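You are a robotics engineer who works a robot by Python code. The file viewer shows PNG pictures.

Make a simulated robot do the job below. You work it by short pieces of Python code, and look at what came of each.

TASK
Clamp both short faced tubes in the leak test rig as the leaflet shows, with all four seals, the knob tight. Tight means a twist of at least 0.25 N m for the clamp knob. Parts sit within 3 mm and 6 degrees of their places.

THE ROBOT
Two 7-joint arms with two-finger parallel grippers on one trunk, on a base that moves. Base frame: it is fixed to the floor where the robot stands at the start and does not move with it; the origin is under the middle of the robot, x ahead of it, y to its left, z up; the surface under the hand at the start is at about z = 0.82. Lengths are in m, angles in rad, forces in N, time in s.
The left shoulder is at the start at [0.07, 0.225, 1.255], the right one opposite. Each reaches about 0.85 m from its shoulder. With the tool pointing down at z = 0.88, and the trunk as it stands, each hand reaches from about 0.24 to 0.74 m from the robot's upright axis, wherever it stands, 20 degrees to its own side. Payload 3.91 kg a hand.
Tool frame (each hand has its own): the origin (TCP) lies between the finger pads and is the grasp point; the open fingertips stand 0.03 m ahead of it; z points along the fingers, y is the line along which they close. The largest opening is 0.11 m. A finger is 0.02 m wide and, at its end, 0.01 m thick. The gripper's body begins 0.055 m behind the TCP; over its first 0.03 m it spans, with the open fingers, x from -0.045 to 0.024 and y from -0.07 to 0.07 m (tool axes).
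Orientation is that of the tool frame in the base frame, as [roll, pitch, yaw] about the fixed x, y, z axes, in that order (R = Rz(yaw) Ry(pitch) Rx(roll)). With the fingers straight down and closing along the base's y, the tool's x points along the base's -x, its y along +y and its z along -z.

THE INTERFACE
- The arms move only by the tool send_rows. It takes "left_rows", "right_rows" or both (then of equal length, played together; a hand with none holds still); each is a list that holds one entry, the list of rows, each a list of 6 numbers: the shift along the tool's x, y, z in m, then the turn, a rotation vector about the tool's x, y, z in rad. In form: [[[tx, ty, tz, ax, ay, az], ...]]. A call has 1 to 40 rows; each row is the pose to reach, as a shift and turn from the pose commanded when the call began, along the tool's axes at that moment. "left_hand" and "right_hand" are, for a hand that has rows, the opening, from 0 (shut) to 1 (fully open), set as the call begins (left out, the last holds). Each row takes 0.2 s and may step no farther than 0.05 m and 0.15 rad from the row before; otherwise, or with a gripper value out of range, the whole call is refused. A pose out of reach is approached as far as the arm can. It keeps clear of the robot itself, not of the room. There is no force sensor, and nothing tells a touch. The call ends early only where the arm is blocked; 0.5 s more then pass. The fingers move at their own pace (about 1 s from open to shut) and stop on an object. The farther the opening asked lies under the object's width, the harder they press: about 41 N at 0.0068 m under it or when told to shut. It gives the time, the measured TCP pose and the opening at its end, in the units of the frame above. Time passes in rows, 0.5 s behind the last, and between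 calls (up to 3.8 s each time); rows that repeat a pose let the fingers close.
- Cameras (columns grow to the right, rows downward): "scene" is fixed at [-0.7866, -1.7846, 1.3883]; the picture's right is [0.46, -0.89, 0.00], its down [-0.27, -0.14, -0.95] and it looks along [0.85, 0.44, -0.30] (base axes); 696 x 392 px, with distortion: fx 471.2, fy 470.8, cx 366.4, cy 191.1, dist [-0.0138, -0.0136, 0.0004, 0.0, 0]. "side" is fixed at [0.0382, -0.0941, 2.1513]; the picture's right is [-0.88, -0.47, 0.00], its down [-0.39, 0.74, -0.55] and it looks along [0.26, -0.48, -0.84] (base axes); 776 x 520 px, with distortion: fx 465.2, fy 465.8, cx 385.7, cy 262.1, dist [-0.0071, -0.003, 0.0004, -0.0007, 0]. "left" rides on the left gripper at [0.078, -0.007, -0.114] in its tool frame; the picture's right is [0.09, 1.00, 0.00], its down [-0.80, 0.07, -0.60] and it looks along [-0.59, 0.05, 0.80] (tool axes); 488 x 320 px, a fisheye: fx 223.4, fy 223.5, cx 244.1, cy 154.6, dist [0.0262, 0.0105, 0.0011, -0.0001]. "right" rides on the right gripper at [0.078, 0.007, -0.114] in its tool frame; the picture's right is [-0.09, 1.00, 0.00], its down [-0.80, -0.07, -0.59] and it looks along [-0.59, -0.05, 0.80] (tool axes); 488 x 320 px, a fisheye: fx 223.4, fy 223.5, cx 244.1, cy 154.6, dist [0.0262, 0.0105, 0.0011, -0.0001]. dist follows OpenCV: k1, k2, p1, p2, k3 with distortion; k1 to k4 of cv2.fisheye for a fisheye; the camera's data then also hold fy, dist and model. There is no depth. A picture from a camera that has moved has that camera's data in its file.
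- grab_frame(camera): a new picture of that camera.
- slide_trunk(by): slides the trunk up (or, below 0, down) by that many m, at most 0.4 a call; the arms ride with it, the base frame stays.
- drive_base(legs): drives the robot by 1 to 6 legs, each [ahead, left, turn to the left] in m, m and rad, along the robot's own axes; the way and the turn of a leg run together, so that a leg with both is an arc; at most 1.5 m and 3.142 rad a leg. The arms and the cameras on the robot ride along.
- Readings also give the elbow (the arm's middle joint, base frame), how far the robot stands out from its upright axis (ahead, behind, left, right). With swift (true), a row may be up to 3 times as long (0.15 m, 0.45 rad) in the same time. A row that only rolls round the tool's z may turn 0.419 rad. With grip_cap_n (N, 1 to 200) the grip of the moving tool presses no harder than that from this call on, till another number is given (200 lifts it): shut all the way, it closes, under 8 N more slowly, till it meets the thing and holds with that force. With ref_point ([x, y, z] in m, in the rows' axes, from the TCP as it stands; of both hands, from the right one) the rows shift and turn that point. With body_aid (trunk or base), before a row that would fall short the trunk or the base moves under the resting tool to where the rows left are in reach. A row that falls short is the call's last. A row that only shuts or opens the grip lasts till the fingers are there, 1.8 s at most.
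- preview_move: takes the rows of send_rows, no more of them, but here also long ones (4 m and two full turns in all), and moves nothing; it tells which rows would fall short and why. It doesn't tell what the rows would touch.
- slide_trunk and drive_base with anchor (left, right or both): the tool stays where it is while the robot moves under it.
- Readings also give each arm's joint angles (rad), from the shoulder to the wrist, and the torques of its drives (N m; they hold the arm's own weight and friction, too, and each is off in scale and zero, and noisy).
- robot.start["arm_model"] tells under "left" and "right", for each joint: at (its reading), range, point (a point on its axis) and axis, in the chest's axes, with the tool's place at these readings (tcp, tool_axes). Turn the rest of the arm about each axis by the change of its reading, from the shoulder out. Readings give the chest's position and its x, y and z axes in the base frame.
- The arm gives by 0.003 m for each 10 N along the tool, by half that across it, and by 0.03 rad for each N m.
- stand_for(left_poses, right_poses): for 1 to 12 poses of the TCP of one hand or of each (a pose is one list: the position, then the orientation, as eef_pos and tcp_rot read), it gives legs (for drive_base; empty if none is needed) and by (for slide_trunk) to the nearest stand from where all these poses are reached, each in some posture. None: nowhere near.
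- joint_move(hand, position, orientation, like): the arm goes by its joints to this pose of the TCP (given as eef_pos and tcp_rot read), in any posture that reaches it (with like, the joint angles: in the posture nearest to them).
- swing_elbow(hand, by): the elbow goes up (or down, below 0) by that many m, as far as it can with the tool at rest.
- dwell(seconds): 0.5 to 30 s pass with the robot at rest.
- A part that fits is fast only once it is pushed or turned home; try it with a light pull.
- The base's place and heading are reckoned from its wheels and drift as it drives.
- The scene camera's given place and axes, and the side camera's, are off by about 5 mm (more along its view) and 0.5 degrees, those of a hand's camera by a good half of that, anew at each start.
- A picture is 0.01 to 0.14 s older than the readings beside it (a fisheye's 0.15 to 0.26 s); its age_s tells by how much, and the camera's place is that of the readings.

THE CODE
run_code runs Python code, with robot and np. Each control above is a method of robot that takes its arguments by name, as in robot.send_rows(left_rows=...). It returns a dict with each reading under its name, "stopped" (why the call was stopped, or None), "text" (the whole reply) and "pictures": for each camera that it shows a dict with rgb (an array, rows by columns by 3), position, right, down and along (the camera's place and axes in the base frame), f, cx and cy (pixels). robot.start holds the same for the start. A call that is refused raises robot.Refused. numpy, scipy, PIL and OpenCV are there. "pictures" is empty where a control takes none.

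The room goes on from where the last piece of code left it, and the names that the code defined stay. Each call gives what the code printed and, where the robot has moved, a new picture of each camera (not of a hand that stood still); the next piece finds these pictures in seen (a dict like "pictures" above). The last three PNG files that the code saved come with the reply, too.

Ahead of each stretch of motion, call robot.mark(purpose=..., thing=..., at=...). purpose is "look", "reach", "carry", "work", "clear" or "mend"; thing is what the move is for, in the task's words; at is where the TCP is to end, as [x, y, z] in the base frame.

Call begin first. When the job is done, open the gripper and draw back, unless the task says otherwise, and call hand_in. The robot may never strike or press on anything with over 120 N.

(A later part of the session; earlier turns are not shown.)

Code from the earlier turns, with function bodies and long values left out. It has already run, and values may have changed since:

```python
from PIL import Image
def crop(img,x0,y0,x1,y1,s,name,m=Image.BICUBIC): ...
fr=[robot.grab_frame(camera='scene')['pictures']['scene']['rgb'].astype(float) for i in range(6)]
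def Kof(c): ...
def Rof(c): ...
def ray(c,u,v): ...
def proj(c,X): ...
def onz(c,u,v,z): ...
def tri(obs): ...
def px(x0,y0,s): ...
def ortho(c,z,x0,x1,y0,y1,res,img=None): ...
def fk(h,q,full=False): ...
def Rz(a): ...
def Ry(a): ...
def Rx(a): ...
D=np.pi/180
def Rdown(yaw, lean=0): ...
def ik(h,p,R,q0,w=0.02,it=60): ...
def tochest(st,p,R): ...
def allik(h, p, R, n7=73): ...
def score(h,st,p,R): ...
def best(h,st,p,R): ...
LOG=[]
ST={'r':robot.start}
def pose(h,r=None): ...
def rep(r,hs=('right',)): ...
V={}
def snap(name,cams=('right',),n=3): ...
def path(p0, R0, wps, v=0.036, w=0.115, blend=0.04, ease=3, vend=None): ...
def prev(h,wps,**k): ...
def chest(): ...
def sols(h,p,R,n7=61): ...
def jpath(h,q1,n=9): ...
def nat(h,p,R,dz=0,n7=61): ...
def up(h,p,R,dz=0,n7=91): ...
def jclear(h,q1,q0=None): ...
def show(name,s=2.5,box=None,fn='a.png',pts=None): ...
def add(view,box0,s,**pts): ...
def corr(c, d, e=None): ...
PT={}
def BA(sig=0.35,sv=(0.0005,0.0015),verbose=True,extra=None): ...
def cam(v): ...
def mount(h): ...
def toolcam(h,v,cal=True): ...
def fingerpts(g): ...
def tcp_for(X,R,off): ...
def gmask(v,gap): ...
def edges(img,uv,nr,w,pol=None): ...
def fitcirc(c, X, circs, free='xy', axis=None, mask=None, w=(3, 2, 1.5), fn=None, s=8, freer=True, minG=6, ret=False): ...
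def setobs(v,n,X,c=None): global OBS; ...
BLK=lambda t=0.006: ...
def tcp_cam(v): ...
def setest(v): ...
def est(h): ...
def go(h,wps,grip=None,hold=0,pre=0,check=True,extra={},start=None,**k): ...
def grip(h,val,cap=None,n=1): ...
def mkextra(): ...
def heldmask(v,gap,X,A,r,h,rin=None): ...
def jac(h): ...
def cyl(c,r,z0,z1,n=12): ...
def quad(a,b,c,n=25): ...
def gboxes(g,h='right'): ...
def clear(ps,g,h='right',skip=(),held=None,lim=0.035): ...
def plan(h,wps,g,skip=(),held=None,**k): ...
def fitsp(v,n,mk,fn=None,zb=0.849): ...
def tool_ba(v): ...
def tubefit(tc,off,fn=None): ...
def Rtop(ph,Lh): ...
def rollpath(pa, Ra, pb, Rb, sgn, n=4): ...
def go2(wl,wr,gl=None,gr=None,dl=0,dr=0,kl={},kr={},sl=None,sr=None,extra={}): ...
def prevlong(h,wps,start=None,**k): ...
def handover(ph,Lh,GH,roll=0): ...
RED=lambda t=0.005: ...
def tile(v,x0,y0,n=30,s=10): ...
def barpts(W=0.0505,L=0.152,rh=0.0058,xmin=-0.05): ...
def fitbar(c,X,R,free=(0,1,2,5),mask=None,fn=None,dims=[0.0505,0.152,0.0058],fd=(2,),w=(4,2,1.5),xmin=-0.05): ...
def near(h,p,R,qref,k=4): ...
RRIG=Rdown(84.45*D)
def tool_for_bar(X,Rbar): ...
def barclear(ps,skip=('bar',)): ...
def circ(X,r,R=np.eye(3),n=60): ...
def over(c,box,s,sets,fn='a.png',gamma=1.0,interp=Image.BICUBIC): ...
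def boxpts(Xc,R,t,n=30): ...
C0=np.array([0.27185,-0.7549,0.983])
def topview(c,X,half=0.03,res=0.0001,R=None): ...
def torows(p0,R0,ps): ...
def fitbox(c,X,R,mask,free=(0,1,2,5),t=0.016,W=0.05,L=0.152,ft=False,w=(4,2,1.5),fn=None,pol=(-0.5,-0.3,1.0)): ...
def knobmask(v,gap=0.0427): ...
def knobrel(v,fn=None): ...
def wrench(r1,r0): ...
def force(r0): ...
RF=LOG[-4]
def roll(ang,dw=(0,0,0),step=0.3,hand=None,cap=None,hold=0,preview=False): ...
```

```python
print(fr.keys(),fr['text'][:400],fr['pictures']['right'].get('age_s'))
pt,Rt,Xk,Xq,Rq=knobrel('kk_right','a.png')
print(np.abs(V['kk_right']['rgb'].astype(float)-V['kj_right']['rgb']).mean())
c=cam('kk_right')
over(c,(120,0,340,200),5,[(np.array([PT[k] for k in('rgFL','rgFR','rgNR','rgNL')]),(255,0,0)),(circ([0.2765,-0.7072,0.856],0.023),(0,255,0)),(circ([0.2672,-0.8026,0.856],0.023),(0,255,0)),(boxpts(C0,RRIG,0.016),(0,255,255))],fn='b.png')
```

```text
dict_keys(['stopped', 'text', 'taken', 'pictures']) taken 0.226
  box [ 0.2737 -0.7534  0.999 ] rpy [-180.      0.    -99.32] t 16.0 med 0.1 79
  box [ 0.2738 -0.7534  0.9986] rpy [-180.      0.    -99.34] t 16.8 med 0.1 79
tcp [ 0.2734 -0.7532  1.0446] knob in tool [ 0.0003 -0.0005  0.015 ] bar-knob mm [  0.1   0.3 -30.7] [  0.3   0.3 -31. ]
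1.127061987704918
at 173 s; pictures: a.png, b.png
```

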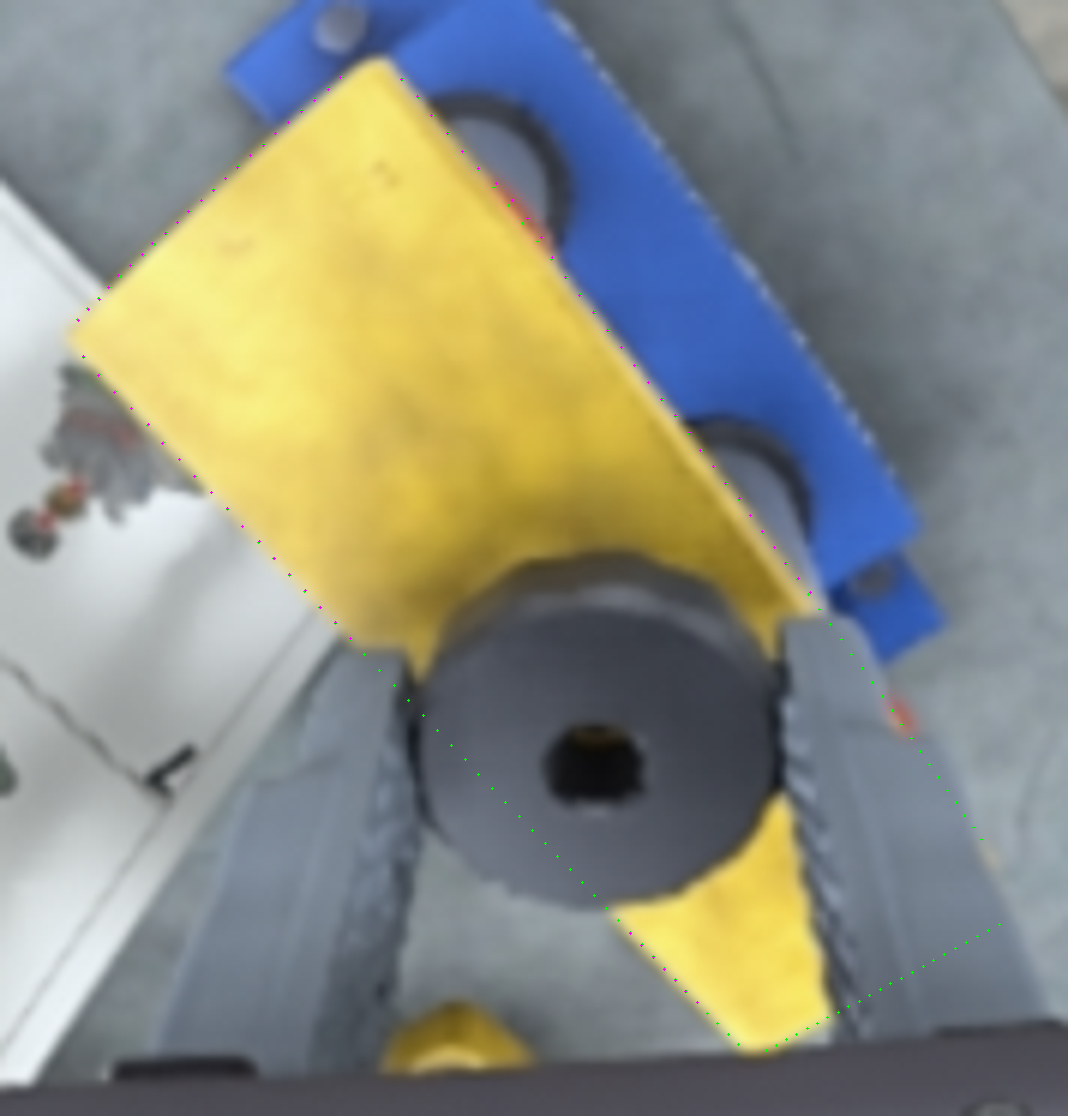

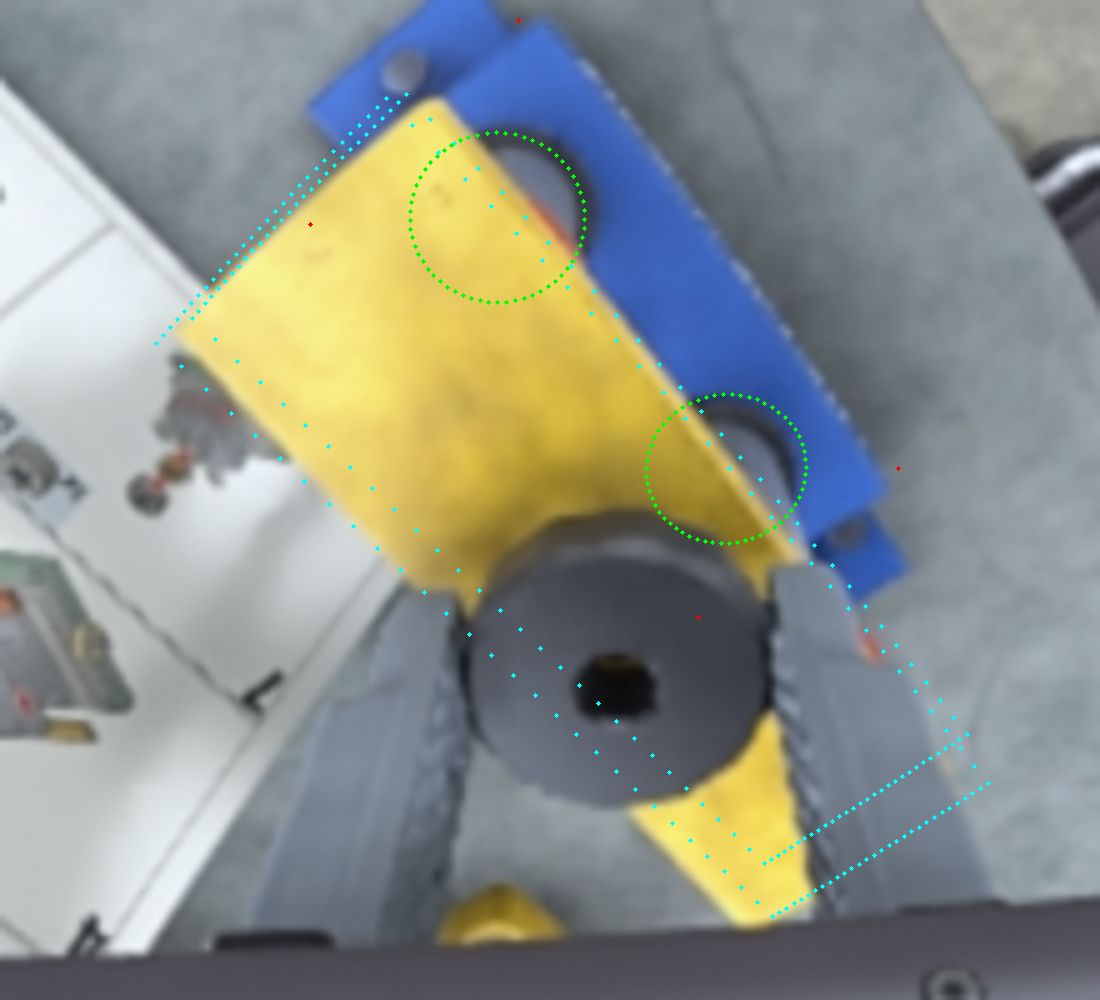

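```python
roll(2.15,dw=(0,0,0),step=0.33)
snap('kl',('right','scene'),n=6)
pt,Rt,Xk,Xq,Rq=knobrel('kl_right','a.png'); force(RF)
show('kl_scene',20,(208,145,248,185),'b.png')
```

```text
t 174.8 stopped None chest [0.0208, -0.2447, 1.4462] base [0.0222, -0.2447, 0.0]
right [0.273, -0.7564, 1.0441] [3.141, 0.003, 1.839] gap 0.0427 
  q [1.765, 1.923, -2.175, 1.888, -1.185, -0.197, 2.822] tq [1.43, -3.25, 3.66, 3.49, 0.31, 1.25, 0.03] el [0.0085, -0.7536, 1.4158]
  rows 8
  box [ 0.2729 -0.7543  1.0001] rpy [-180.      0.    -99.68] t 16.0 med 0.11 83
  box [ 0.2731 -0.7544  0.9999] rpy [-180.     0.   -99.7] t 20.1 med 0.14 86
tcp [ 0.2724 -0.7556  1.0447] knob in tool [0.0006 0.0003 0.015 ] bar-knob mm [  0.4   0.8 -29.5] [  0.6   0.7 -29.8]
dt [-1.22 -3.16 -3.5   1.92  0.44  1.29  0.05] force on hand [-5.5 -6.9 16.8]
at 175 s; pictures: scene, right, side, a.png, b.png
```

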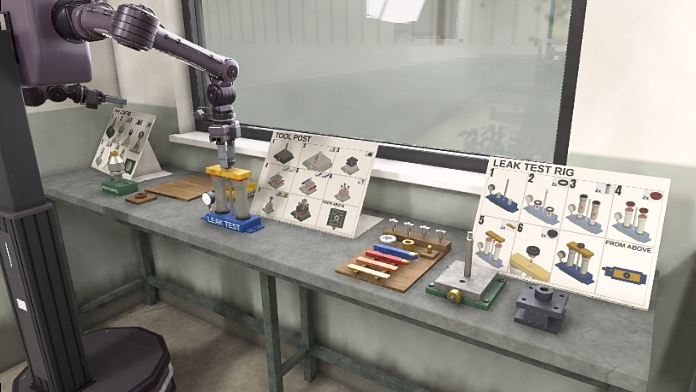

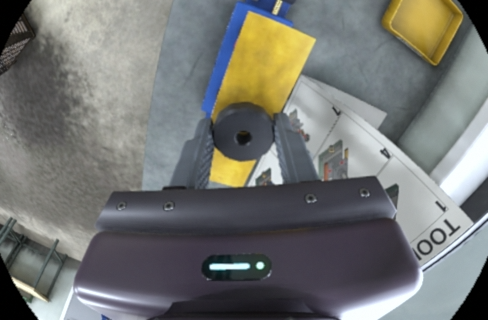

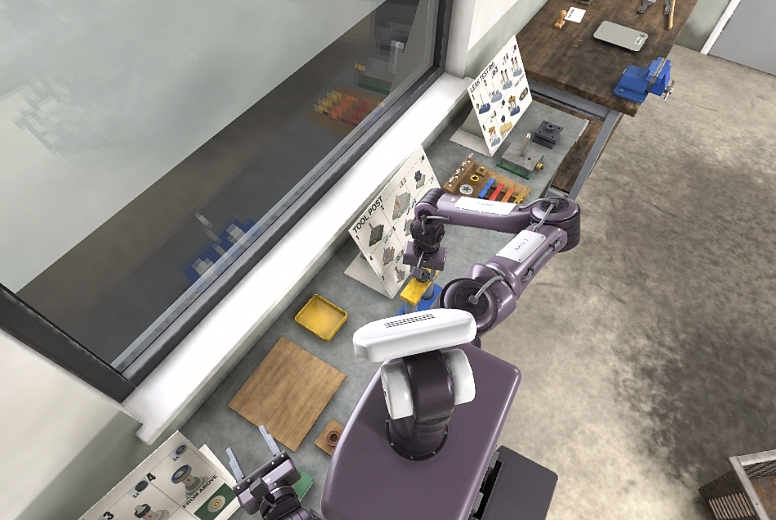

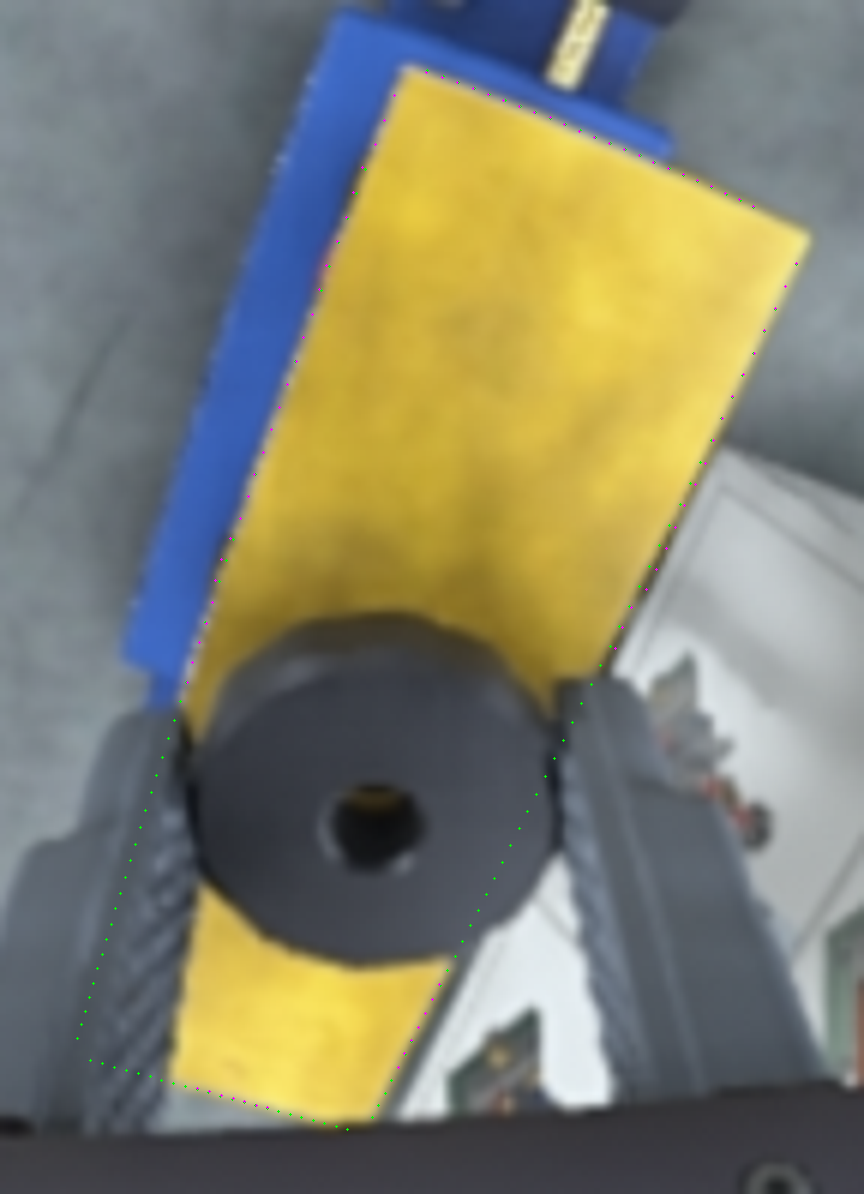

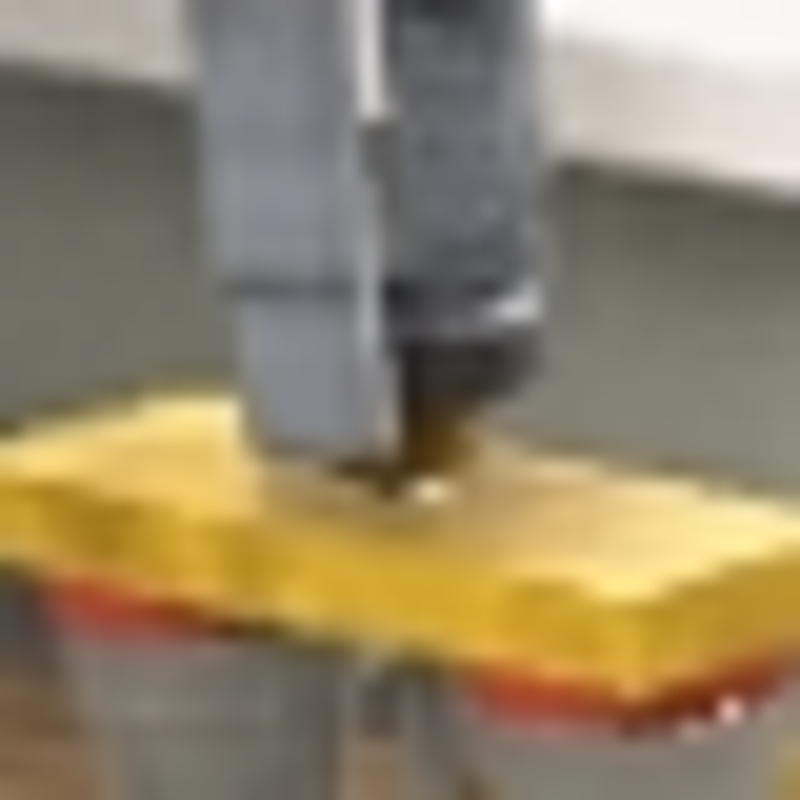

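```python
def regrip(dw,ang=-300*D,cap=14):
    pa,Ra=ST['aim_right']; sh=Ra.T@np.array(dw,float)
    r=robot.send_rows(right_rows=[[[float(sh[0]),float(sh[1]),float(sh[2]),0.,0.,0.]]],right_hand=0.52); rep(r); ST['aim_right']=(pa+np.array(dw,float),Ra)
    if r['right_finger_gap']<0.047: grip('right',0.52)
    return roll(ang,step=0.41)
regrip((-0.0004,-0.0007,0.0035))
snap('km',('right','scene'),n=4)
pt,Rt,Xk,Xq,Rq=knobrel('km_right','a.png'); force(RF)
show('km_scene',20,(208,145,248,185),'b.png')
```

```text
t 175.8 stopped None chest [0.0227, -0.2454, 1.4456] base [0.0223, -0.2446, 0.0]
right [0.2714, -0.7553, 1.0435] [-3.139, -0.007, 1.84] gap 0.0565 
  q [1.763, 1.923, -2.175, 1.888, -1.187, -0.188, 2.824] tq [2.79, -3.12, 6.82, 1.64, -0.17, -0.04, 0.03] el [0.0094, -0.7547, 1.4202]
t 179.2 stopped None chest [0.023, -0.2456, 1.4439] base [0.0223, -0.2447, 0.0]
right [0.2702, -0.7534, 1.0432] [-3.141, 0.004, 0.788] gap 0.0565 
  q [1.248, 1.857, -1.81, 1.929, -1.025, -0.099, -2.327] tq [3.05, 5.3, 6.44, 1.14, -0.18, -0.15, 0.02] el [0.029, -0.7611, 1.4606]
  rows 15
  box [ 0.2728 -0.7543  0.9992] rpy [-180.      0.    -93.45] t 16.0 med 0.05 81
  box [ 0.2786 -0.756   1.0104] rpy [-180.      0.    -93.42] t -3.6 med 0.05 81
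tcp [ 0.2717 -0.7531  1.0439] knob in tool [-0.0015  0.0018  0.015 ] bar-knob mm [  1.    1.1 -29.7] [  6.8  -0.6 -18.5]
dt [ 0.4   5.39 -0.72 -0.43 -0.05 -0.11  0.04] force on hand [  6.8   2.6 -13.3]
at 179 s; pictures: scene, right, side, a.png, b.png
```

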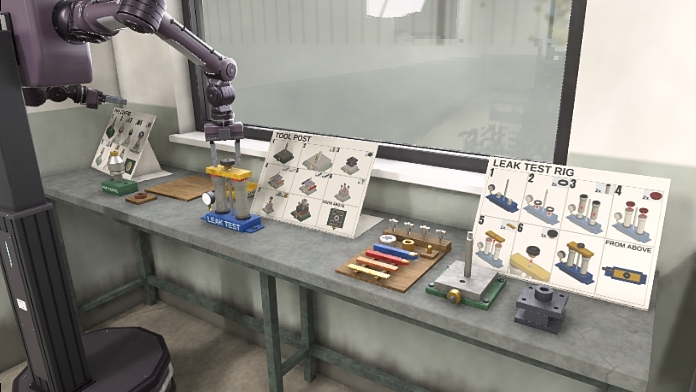

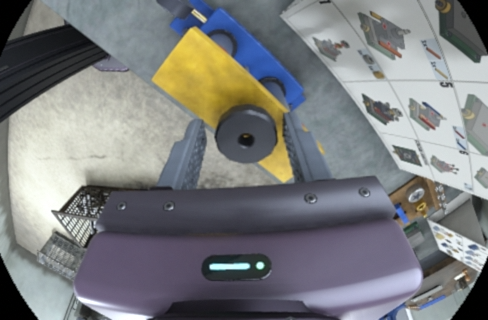

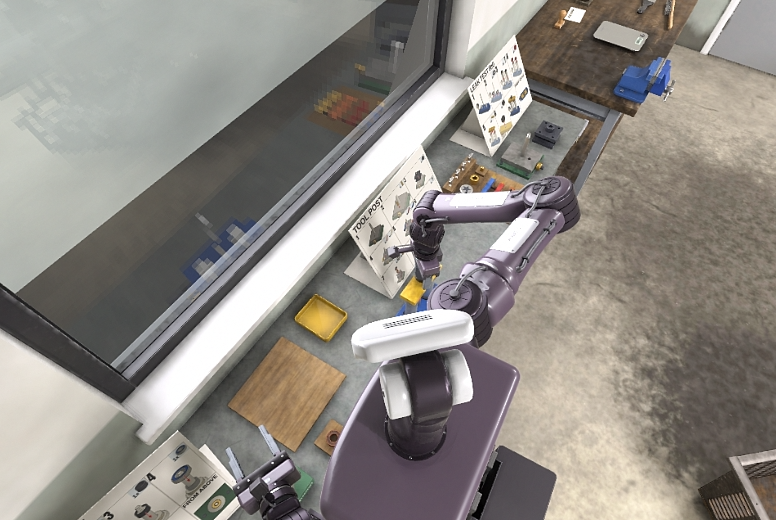

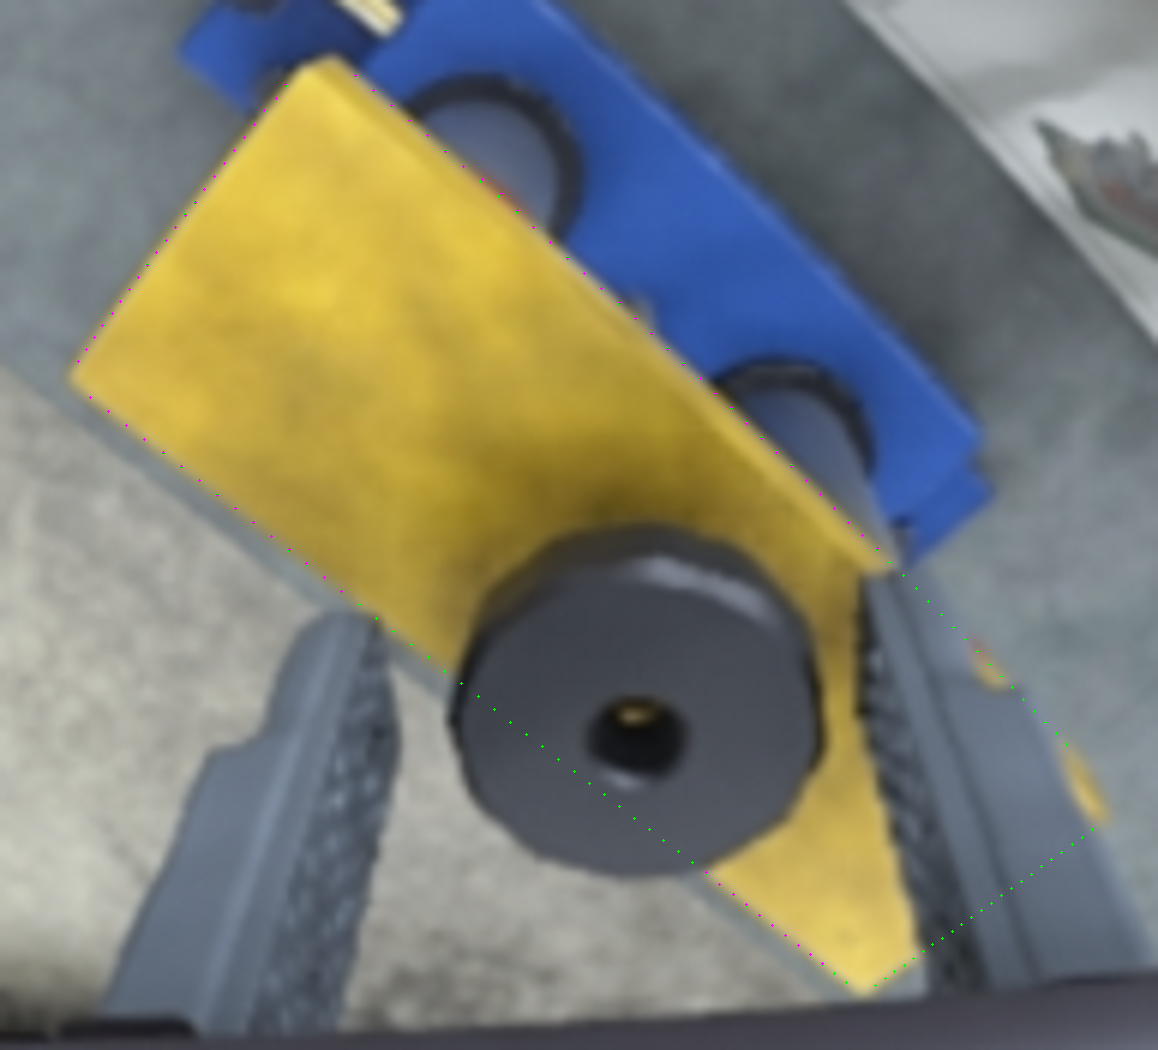

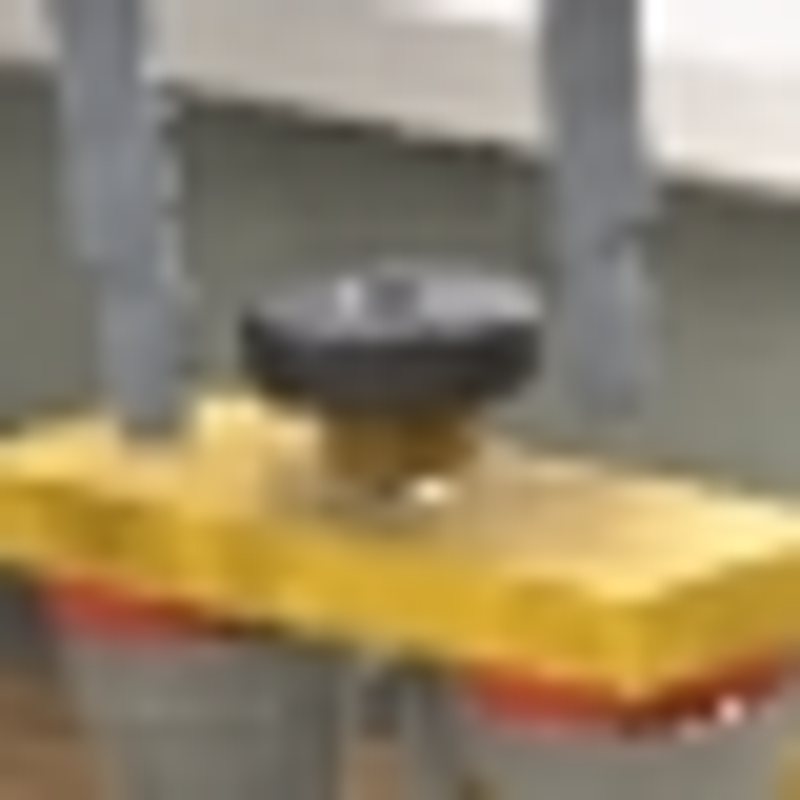

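```python
def close(dw=(0,0,0),cap=14,n=3):
    pa,Ra=ST['aim_right']; sh=Ra.T@np.array(dw,float)
    rows=[[float(sh[0]),float(sh[1]),float(sh[2]),0.,0.,0.]]*(n if np.linalg.norm(sh)>0 else 1)
    r=robot.send_rows(right_rows=[rows],right_hand=0.0,grip_cap_n=cap); rep(r); ST['aim_right']=(pa+np.array(dw,float),Ra); return r
r=close((0.0008,-0.0017,0))
if r['right_finger_gap']<0.045:
    roll(295*D,dw=(0,0,-0.002),step=0.38)
snap('kn',('right','scene'),n=6)
pt,Rt,Xk,Xq,Rq=knobrel('kn_right'); force(RF)
show('kn_scene',20,(208,145,248,185),'b.png')
```

```text
t 180.5 stopped None chest [0.0229, -0.2455, 1.4439] base [0.0223, -0.2447, 0.0]
right [0.2722, -0.7553, 1.0442] [3.14, -0.002, 0.792] gap 0.0436 
  q [1.246, 1.861, -1.808, 1.922, -1.019, -0.094, -2.335] tq [2.93, 4.58, 6.5, 0.93, -0.2, -0.09, -0.05] el [0.0278, -0.7591, 1.4609]
t 183.9 stopped None chest [0.0221, -0.2434, 1.4434] base [0.0223, -0.2447, 0.0]
right [0.2726, -0.7557, 1.0428] [-3.141, -0.002, 1.92] gap 0.0434 
  q [1.733, 1.92, -2.152, 1.888, -1.176, -0.182, 2.742] tq [2.44, -1.64, 6.74, 1.75, 0.13, -0.16, 0.05] el [0.0084, -0.7528, 1.4195]
  rows 15
  box [ 0.2731 -0.755   1.0001] rpy [-180.      0.    -96.77] t 16.0 med 0.14 81
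  box [ 0.2732 -0.755   0.9999] rpy [180.     0.   -96.75] t 22.1 med 0.12 81
tcp [ 0.2721 -0.7557  1.0432] knob in tool [-0.0004  0.0001  0.015 ] bar-knob mm [  0.8   1.  -28.1] [  0.9   1.  -28.3]
dt [-0.21 -1.55 -0.42  0.18  0.26 -0.12  0.07] force on hand [-2.6 -0.8  5.3]
at 184 s; pictures: scene, right, side, b.png
```

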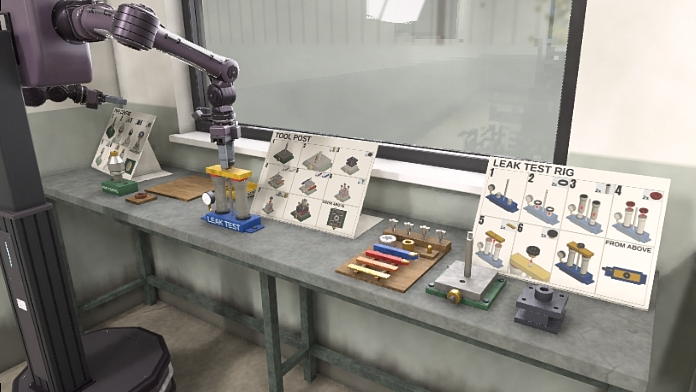

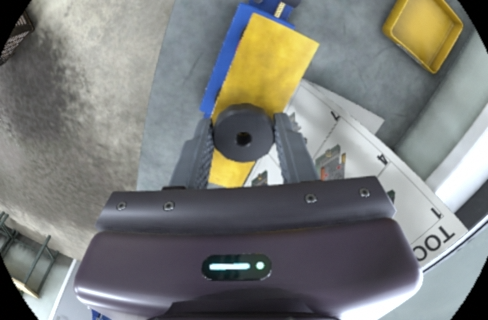

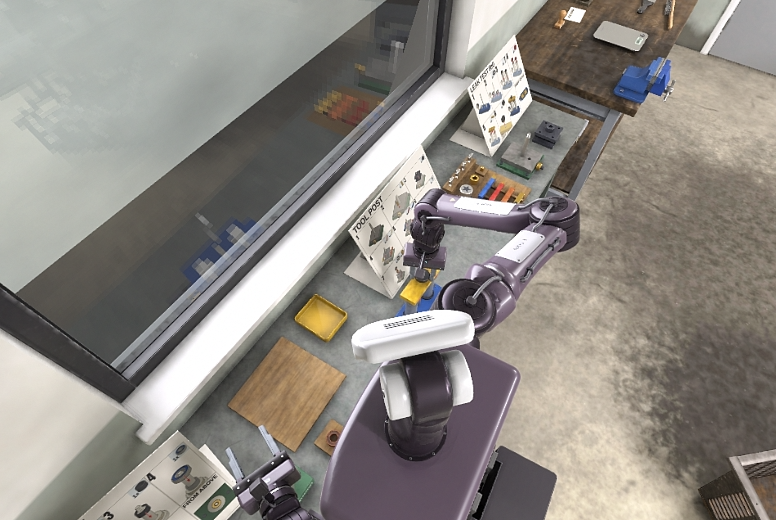

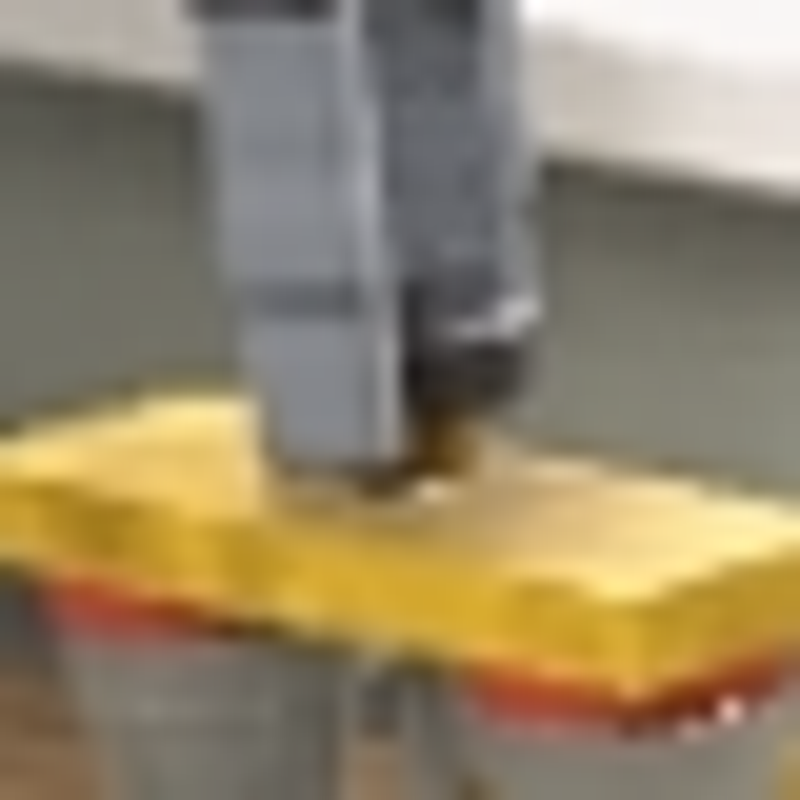

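```python
def cycle(name,back=300*D,fwd=300*D,dz=-0.00125,cap=14,dw0=(0,0,0)):
    if np.linalg.norm(dw0)>0: 
        regrip(dw0,-back)
    else:
        grip('right',0.52); roll(-back,step=0.41)
    snap(name+'o',('right','scene'),n=3)
    pt,Rt,Xk,Xq,Rq=knobrel(name+'o_right')
    d=np.r_[(Xq+[-0.0007,-0.0007,0]-pt)[:2],0]; print('centre offset mm',d*1000)
    if np.linalg.norm(d)>0.005: print('too far off'); return
    r=close(d*0.7 if np.linalg.norm(d)>0.0012 else (0,0,0),cap)
    if r['right_finger_gap']>0.0455: print('no grip'); return
    roll(fwd,dw=(0,0,dz),step=0.38)
    snap(name,('right','scene'),n=4)
    knobrel(name+'_right'); force(RF)
    Image.fromarray(np.hstack([np.array(Image.fromarray(V[k]['rgb'][145:185,208:248]).resize((640,640),Image.BICUBIC)) for k in(name+'o_scene',name+'_scene')])).save('b.png')
cycle('ko')
```

```text
t 184.7 stopped None chest [0.0227, -0.2448, 1.4436] base [0.0223, -0.2447, 0.0]
right [0.2724, -0.7559, 1.0426] [-3.141, -0.004, 1.918] gap 0.0574 
  q [1.733, 1.92, -2.154, 1.887, -1.175, -0.182, 2.744] tq [2.08, -1.65, 7.17, 2.13, -0.19, -0.12, -0.05] el [0.0084, -0.7528, 1.4195]
t 188.1 stopped None chest [0.0236, -0.2443, 1.4424] base [0.0223, -0.2447, 0.0]
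right [0.2725, -0.7564, 1.0417] [-3.139, -0.002, 0.882] gap 0.0574 
  q [1.215, 1.854, -1.785, 1.92, -1.011, -0.086, -2.423] tq [3.02, 4.95, 6.39, 1.0, -0.02, -0.03, 0.04] el [0.0279, -0.7623, 1.4607]
  rows 15
  box [ 0.2721 -0.7547  0.9986] rpy [-180.      0.    -93.16] t 16.0 med 0.06 79
  box [ 0.2747 -0.7553  1.0038] rpy [-180.      0.    -93.14] t 5.3 med 0.06 79
tcp [ 0.2713 -0.7546  1.0417] knob in tool [-0.0012  0.0008  0.015 ] bar-knob mm [  1.    1.3 -28.2] [  3.6   0.6 -22.9]
centre offset mm [ 0.0959 -0.7813  0.    ]
t 189.9 stopped None chest [0.0235, -0.2447, 1.4429] base [0.0223, -0.2447, 0.0]
right [0.2718, -0.7543, 1.042] [-3.141, -0.001, 0.871] gap 0.0434 
  q [1.213, 1.855, -1.784, 1.922, -1.011, -0.087, -2.412] tq [2.01, 6.02, 5.52, 1.65, -0.48, 0.01, -0.04] el [0.0279, -0.7623, 1.4607]
t 193.5 stopped None chest [0.0221, -0.2446, 1.445] base [0.0223, -0.2447, 0.0]
right [0.272, -0.7549, 1.0411] [-3.14, -0.005, 1.92] gap 0.0433 
  q [1.758, 1.918, -2.18, 1.883, -1.176, -0.187, 2.74] tq [2.04, -1.92, 7.68, 1.27, -0.12, -0.35, -0.05] el [0.0055, -0.758, 1.4198]
  rows 16
  box [ 0.2738 -0.7553  0.9993] rpy [180.     0.   -99.73] t 16.0 med 0.14 77
  box [ 0.2737 -0.7553  0.9997] rpy [-180.      0.    -99.74] t 12.5 med 0.12 77
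tcp [ 0.2726 -0.7552  1.0415] knob in tool [-0.0017  0.0001  0.015 ] bar-knob mm [  0.6   1.3 -27.2] [  0.4   1.3 -26.8]
dt [-0.61 -1.83  0.52 -0.3   0.01 -0.31 -0.03] force on hand [-1.7  0.5  2.2]
at 193 s; pictures: scene, side, b.png
```

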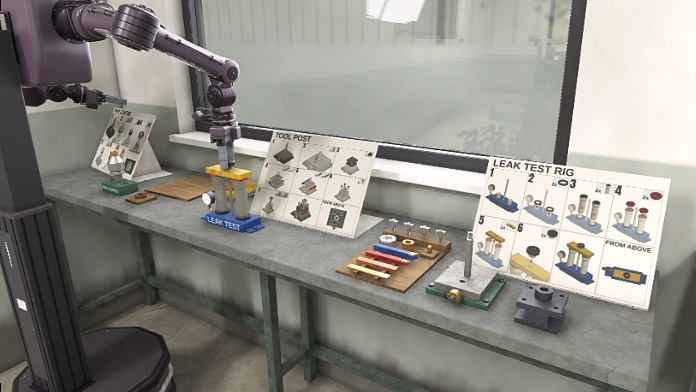

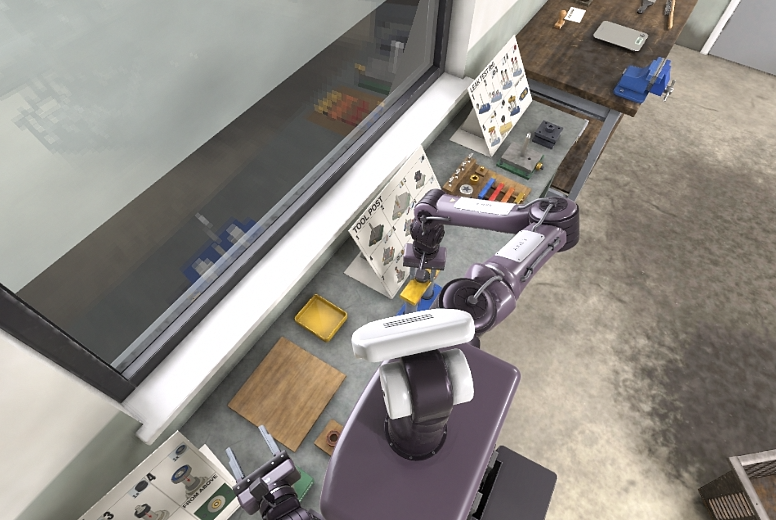

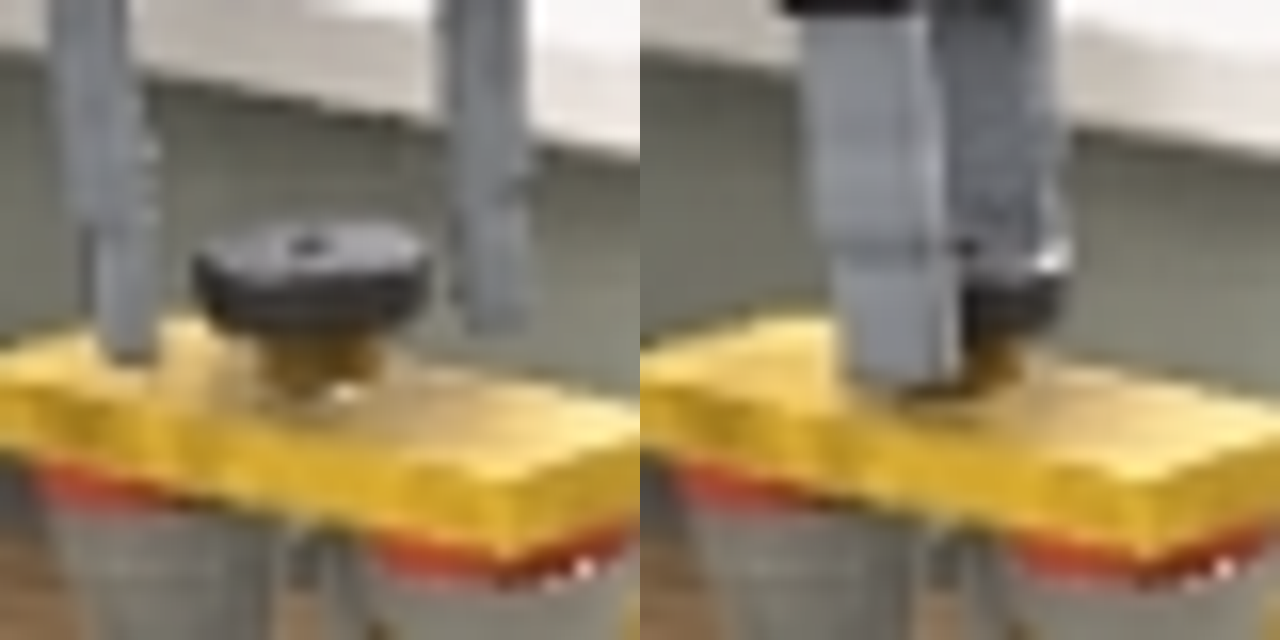

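```python
cycle('kp')
```

```text
t 194.2 stopped None chest [0.0223, -0.2448, 1.4452] base [0.0223, -0.2447, 0.0]
right [0.2718, -0.7549, 1.0411] [-3.14, 0.002, 1.918] gap 0.0573 
  q [1.756, 1.923, -2.178, 1.89, -1.173, -0.197, 2.744] tq [1.83, -3.07, 6.51, 2.24, -0.06, -0.2, 0.03] el [0.0068, -0.7545, 1.4177]
t 197.7 stopped None chest [0.0224, -0.2446, 1.4456] base [0.0223, -0.2447, 0.0]
right [0.2719, -0.7529, 1.0407] [-3.141, -0.002, 0.88] gap 0.0573 
  q [1.276, 1.847, -1.848, 1.909, -1.011, -0.101, -2.428] tq [2.43, 4.96, 6.65, 1.39, -0.08, -0.19, 0.04] el [0.0315, -0.7609, 1.4639]
  rows 15
  box [ 0.2741 -0.7555  0.9987] rpy [-180.      0.    -94.35] t 16.0 med 0.05 77
  box [ 0.2761 -0.756   1.0029] rpy [-180.      0.    -94.34] t 7.1 med 0.04 77
tcp [ 0.274  -0.7557  1.0407] knob in tool [-0.0016 -0.0002  0.015 ] bar-knob mm [  1.2   1.3 -27. ] [  3.2   0.7 -22.8]
centre offset mm [-0.6112 -0.5162  0.    ]
t 199.5 stopped None chest [0.0221, -0.2445, 1.4456] base [0.0223, -0.2447, 0.0]
right [0.2718, -0.7529, 1.0409] [-3.138, 0.001, 0.879] gap 0.0434 
  q [1.274, 1.843, -1.845, 1.906, -1.016, -0.099, -2.426] tq [3.01, 3.92, 7.12, 0.85, 0.17, 0.0, 0.02] el [0.031, -0.7604, 1.4584]
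t 203.4 stopped None chest [0.0226, -0.2458, 1.4475] base [0.0223, -0.2447, 0.0]
right [0.2724, -0.753, 1.0396] [3.141, -0.005, 1.923] gap 0.0434 
  q [1.745, 1.913, -2.185, 1.88, -1.155, -0.185, 2.738] tq [3.62, -3.21, 8.58, 1.86, 0.29, -0.15, -0.04] el [0.0106, -0.7562, 1.4219]
  rows 16
  box [ 0.2735 -0.7539  1.0001] rpy [-180.      0.    -94.99] t 16.0 med 0.14 76
  box [ 0.2736 -0.754   1.0001] rpy [-180.      0.    -94.97] t 17.3 med 0.15 76
tcp [ 0.2725 -0.7543  1.0396] knob in tool [-0.0016  0.0001  0.015 ] bar-knob mm [  0.5   1.7 -24.5] [  0.5   1.7 -24.5]
dt [ 0.97 -3.12  1.42  0.29  0.42 -0.11 -0.02] force on hand [-4.6 -0.7  1.7]
at 203 s; pictures: scene, side, b.png
```

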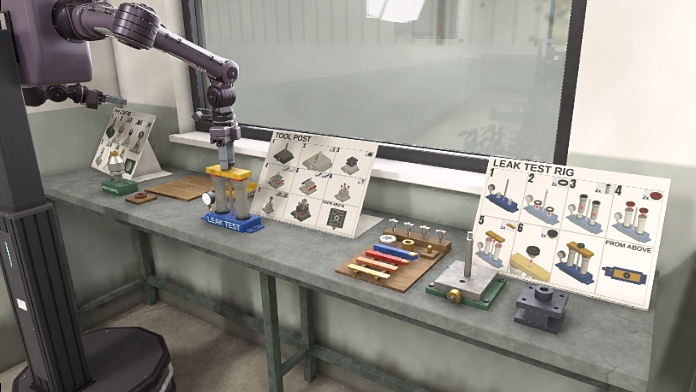

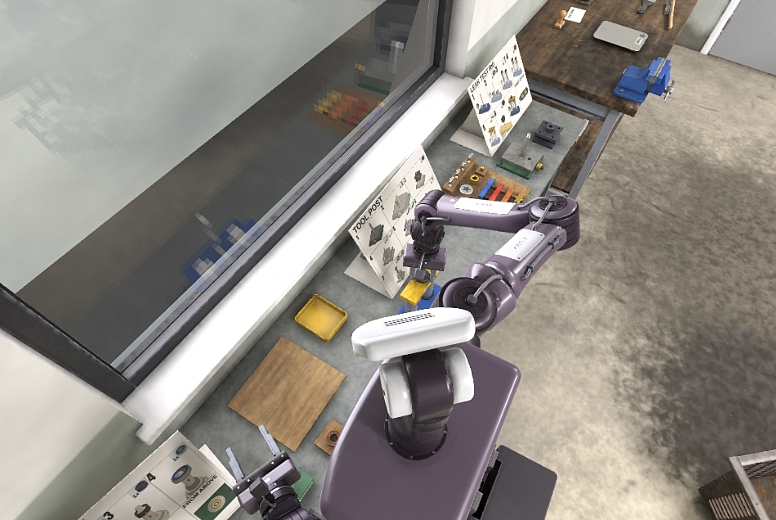

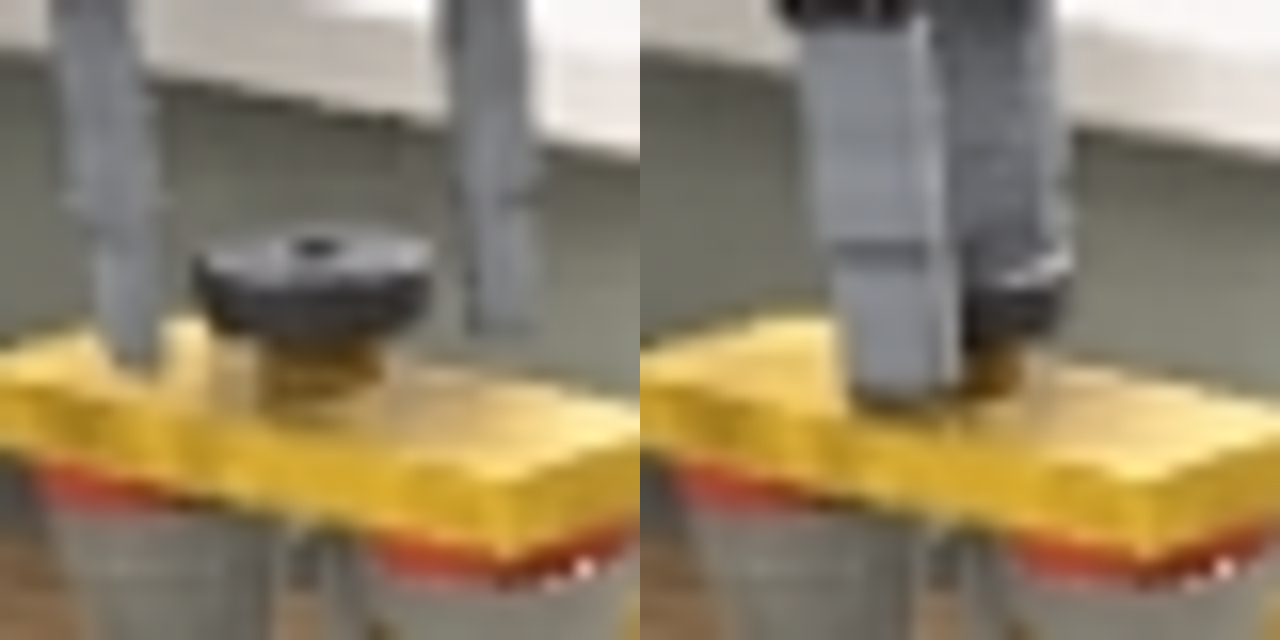

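```python
cycle('kq',dz=-0.0008)
```

```text
t 204.1 stopped None chest [0.0224, -0.2448, 1.4469] base [0.0223, -0.2447, 0.0]
right [0.273, -0.7546, 1.0419] [3.139, -0.006, 1.923] gap 0.0575 
  q [1.747, 1.911, -2.182, 1.878, -1.161, -0.183, 2.738] tq [1.9, -1.88, 6.68, 1.83, -0.14, -0.07, -0.08] el [0.0106, -0.7562, 1.4219]
t 207.5 stopped None chest [0.0225, -0.2452, 1.4463] base [0.0223, -0.2447, 0.0]
right [0.2727, -0.7548, 1.0406] [-3.141, -0.001, 0.877] gap 0.0575 
  q [1.265, 1.845, -1.847, 1.906, -1.002, -0.101, -2.426] tq [2.46, 4.78, 6.53, 1.44, 0.03, -0.14, -0.01] el [0.0305, -0.7617, 1.4615]
  rows 15
  box [ 0.2727 -0.7543  0.9983] rpy [-180.      0.    -91.27] t 16.0 med 0.06 78
  box [ 0.2682 -0.7533  0.9897] rpy [-180.      0.    -91.24] t 32.4 med 0.05 78
tcp [ 0.2723 -0.7548  1.0389] knob in tool [-0.0011 -0.0001  0.015 ] bar-knob mm [  1.1   1.3 -25.6] [ -3.3   2.4 -34.2]
centre offset mm [-0.3486 -0.2136  0.    ]
t 209.0 stopped None chest [0.0221, -0.2451, 1.4463] base [0.0223, -0.2447, 0.0]
right [0.2723, -0.7552, 1.0408] [3.141, 0.001, 0.879] gap 0.0435 
  q [1.262, 1.843, -1.843, 1.906, -1.004, -0.103, -2.426] tq [3.18, 3.95, 6.95, 0.87, 0.11, -0.05, 0.0] el [0.0305, -0.7617, 1.4615]
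t 213.1 stopped None chest [0.0217, -0.2455, 1.4478] base [0.0223, -0.2447, 0.0]
right [0.2716, -0.7559, 1.039] [-3.138, 0.0, 1.929] gap 0.0435 
  q [1.773, 1.915, -2.208, 1.878, -1.164, -0.199, 2.728] tq [3.32, -3.01, 8.13, 1.85, 0.42, -0.16, 0.13] el [0.0086, -0.7566, 1.4203]
  rows 16
  box [ 0.274  -0.7562  1.    ] rpy [-180.      0.    -94.76] t 16.0 med 0.12 77
  box [ 0.274  -0.7562  1.    ] rpy [-180.      0.    -94.75] t 16.7 med 0.12 77
tcp [ 0.2728 -0.7565  1.0388] knob in tool [-0.0011  0.0001  0.015 ] bar-knob mm [  0.8   1.4 -23.8] [  0.8   1.4 -23.8]
dt [ 0.67 -2.92  0.97  0.28  0.55 -0.12  0.15] force on hand [-4.5 -0.7  3.1]
at 213 s; pictures: scene, side, b.png
```

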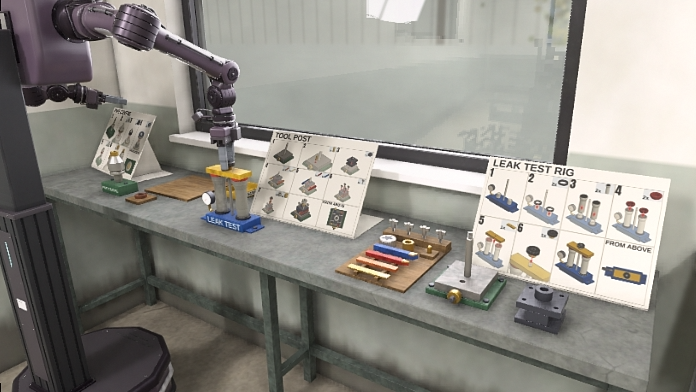

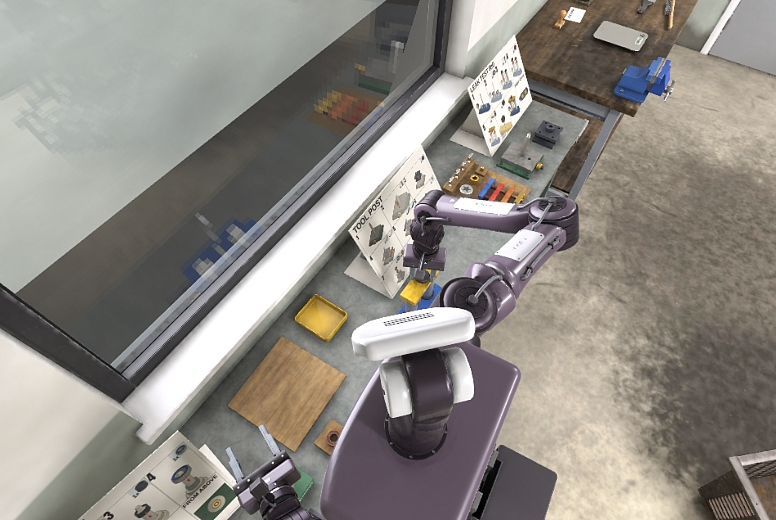

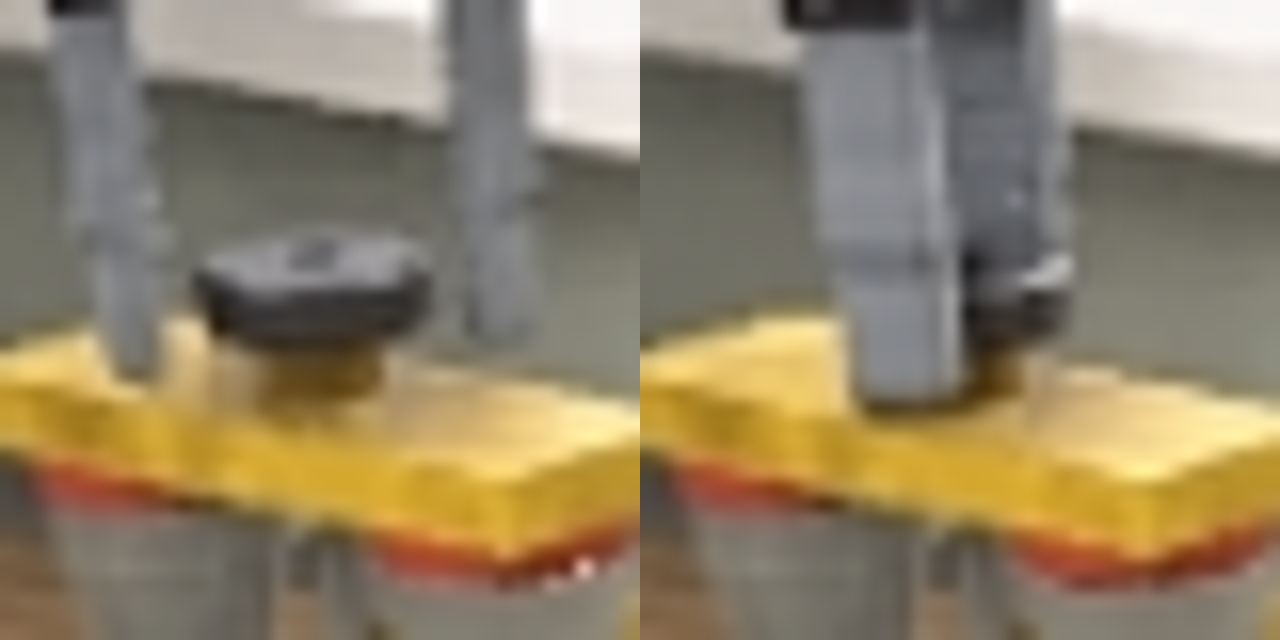

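```python
roll(0.18,step=0.12)
snap('kr',('right','scene'),n=4)
knobrel('kr_right'); print(ST['r']['right_joint torques'][6])
im=[np.array(Image.fromarray(V[k]['rgb'][90:175,200:290]).resize((630,595),Image.BICUBIC)) for k in('kq_right','kr_right')]
Image.fromarray((255*(np.hstack(im)/255.)**0.7).astype(np.uint8)).save('a.png')
```

```text
t 214.0 stopped None chest [0.0214, -0.2454, 1.4479] base [0.0223, -0.2447, 0.0]
right [0.2718, -0.7541, 1.0387] [-3.138, 0.001, 1.75] gap 0.0432 
  q [1.778, 1.916, -2.211, 1.878, -1.166, -0.199, 2.908] tq [3.4, -2.81, 6.97, 3.03, 0.15, 0.31, 0.16] el [0.0105, -0.7563, 1.4159]
  rows 3
  box [ 0.2736 -0.7541  0.9991] rpy [-180.      0.    -97.98] t 16.0 med 0.05 74
  box [ 0.2736 -0.7541  0.9991] rpy [-180.    0.  -98.] t 16.8 med 0.05 74
tcp [ 0.2726 -0.7546  1.0386] knob in tool [-0.0007  0.0003  0.015 ] bar-knob mm [  0.6   1.2 -24.5] [  0.6   1.2 -24.5]
0.16
at 214 s; pictures: scene, right, side, a.png
```

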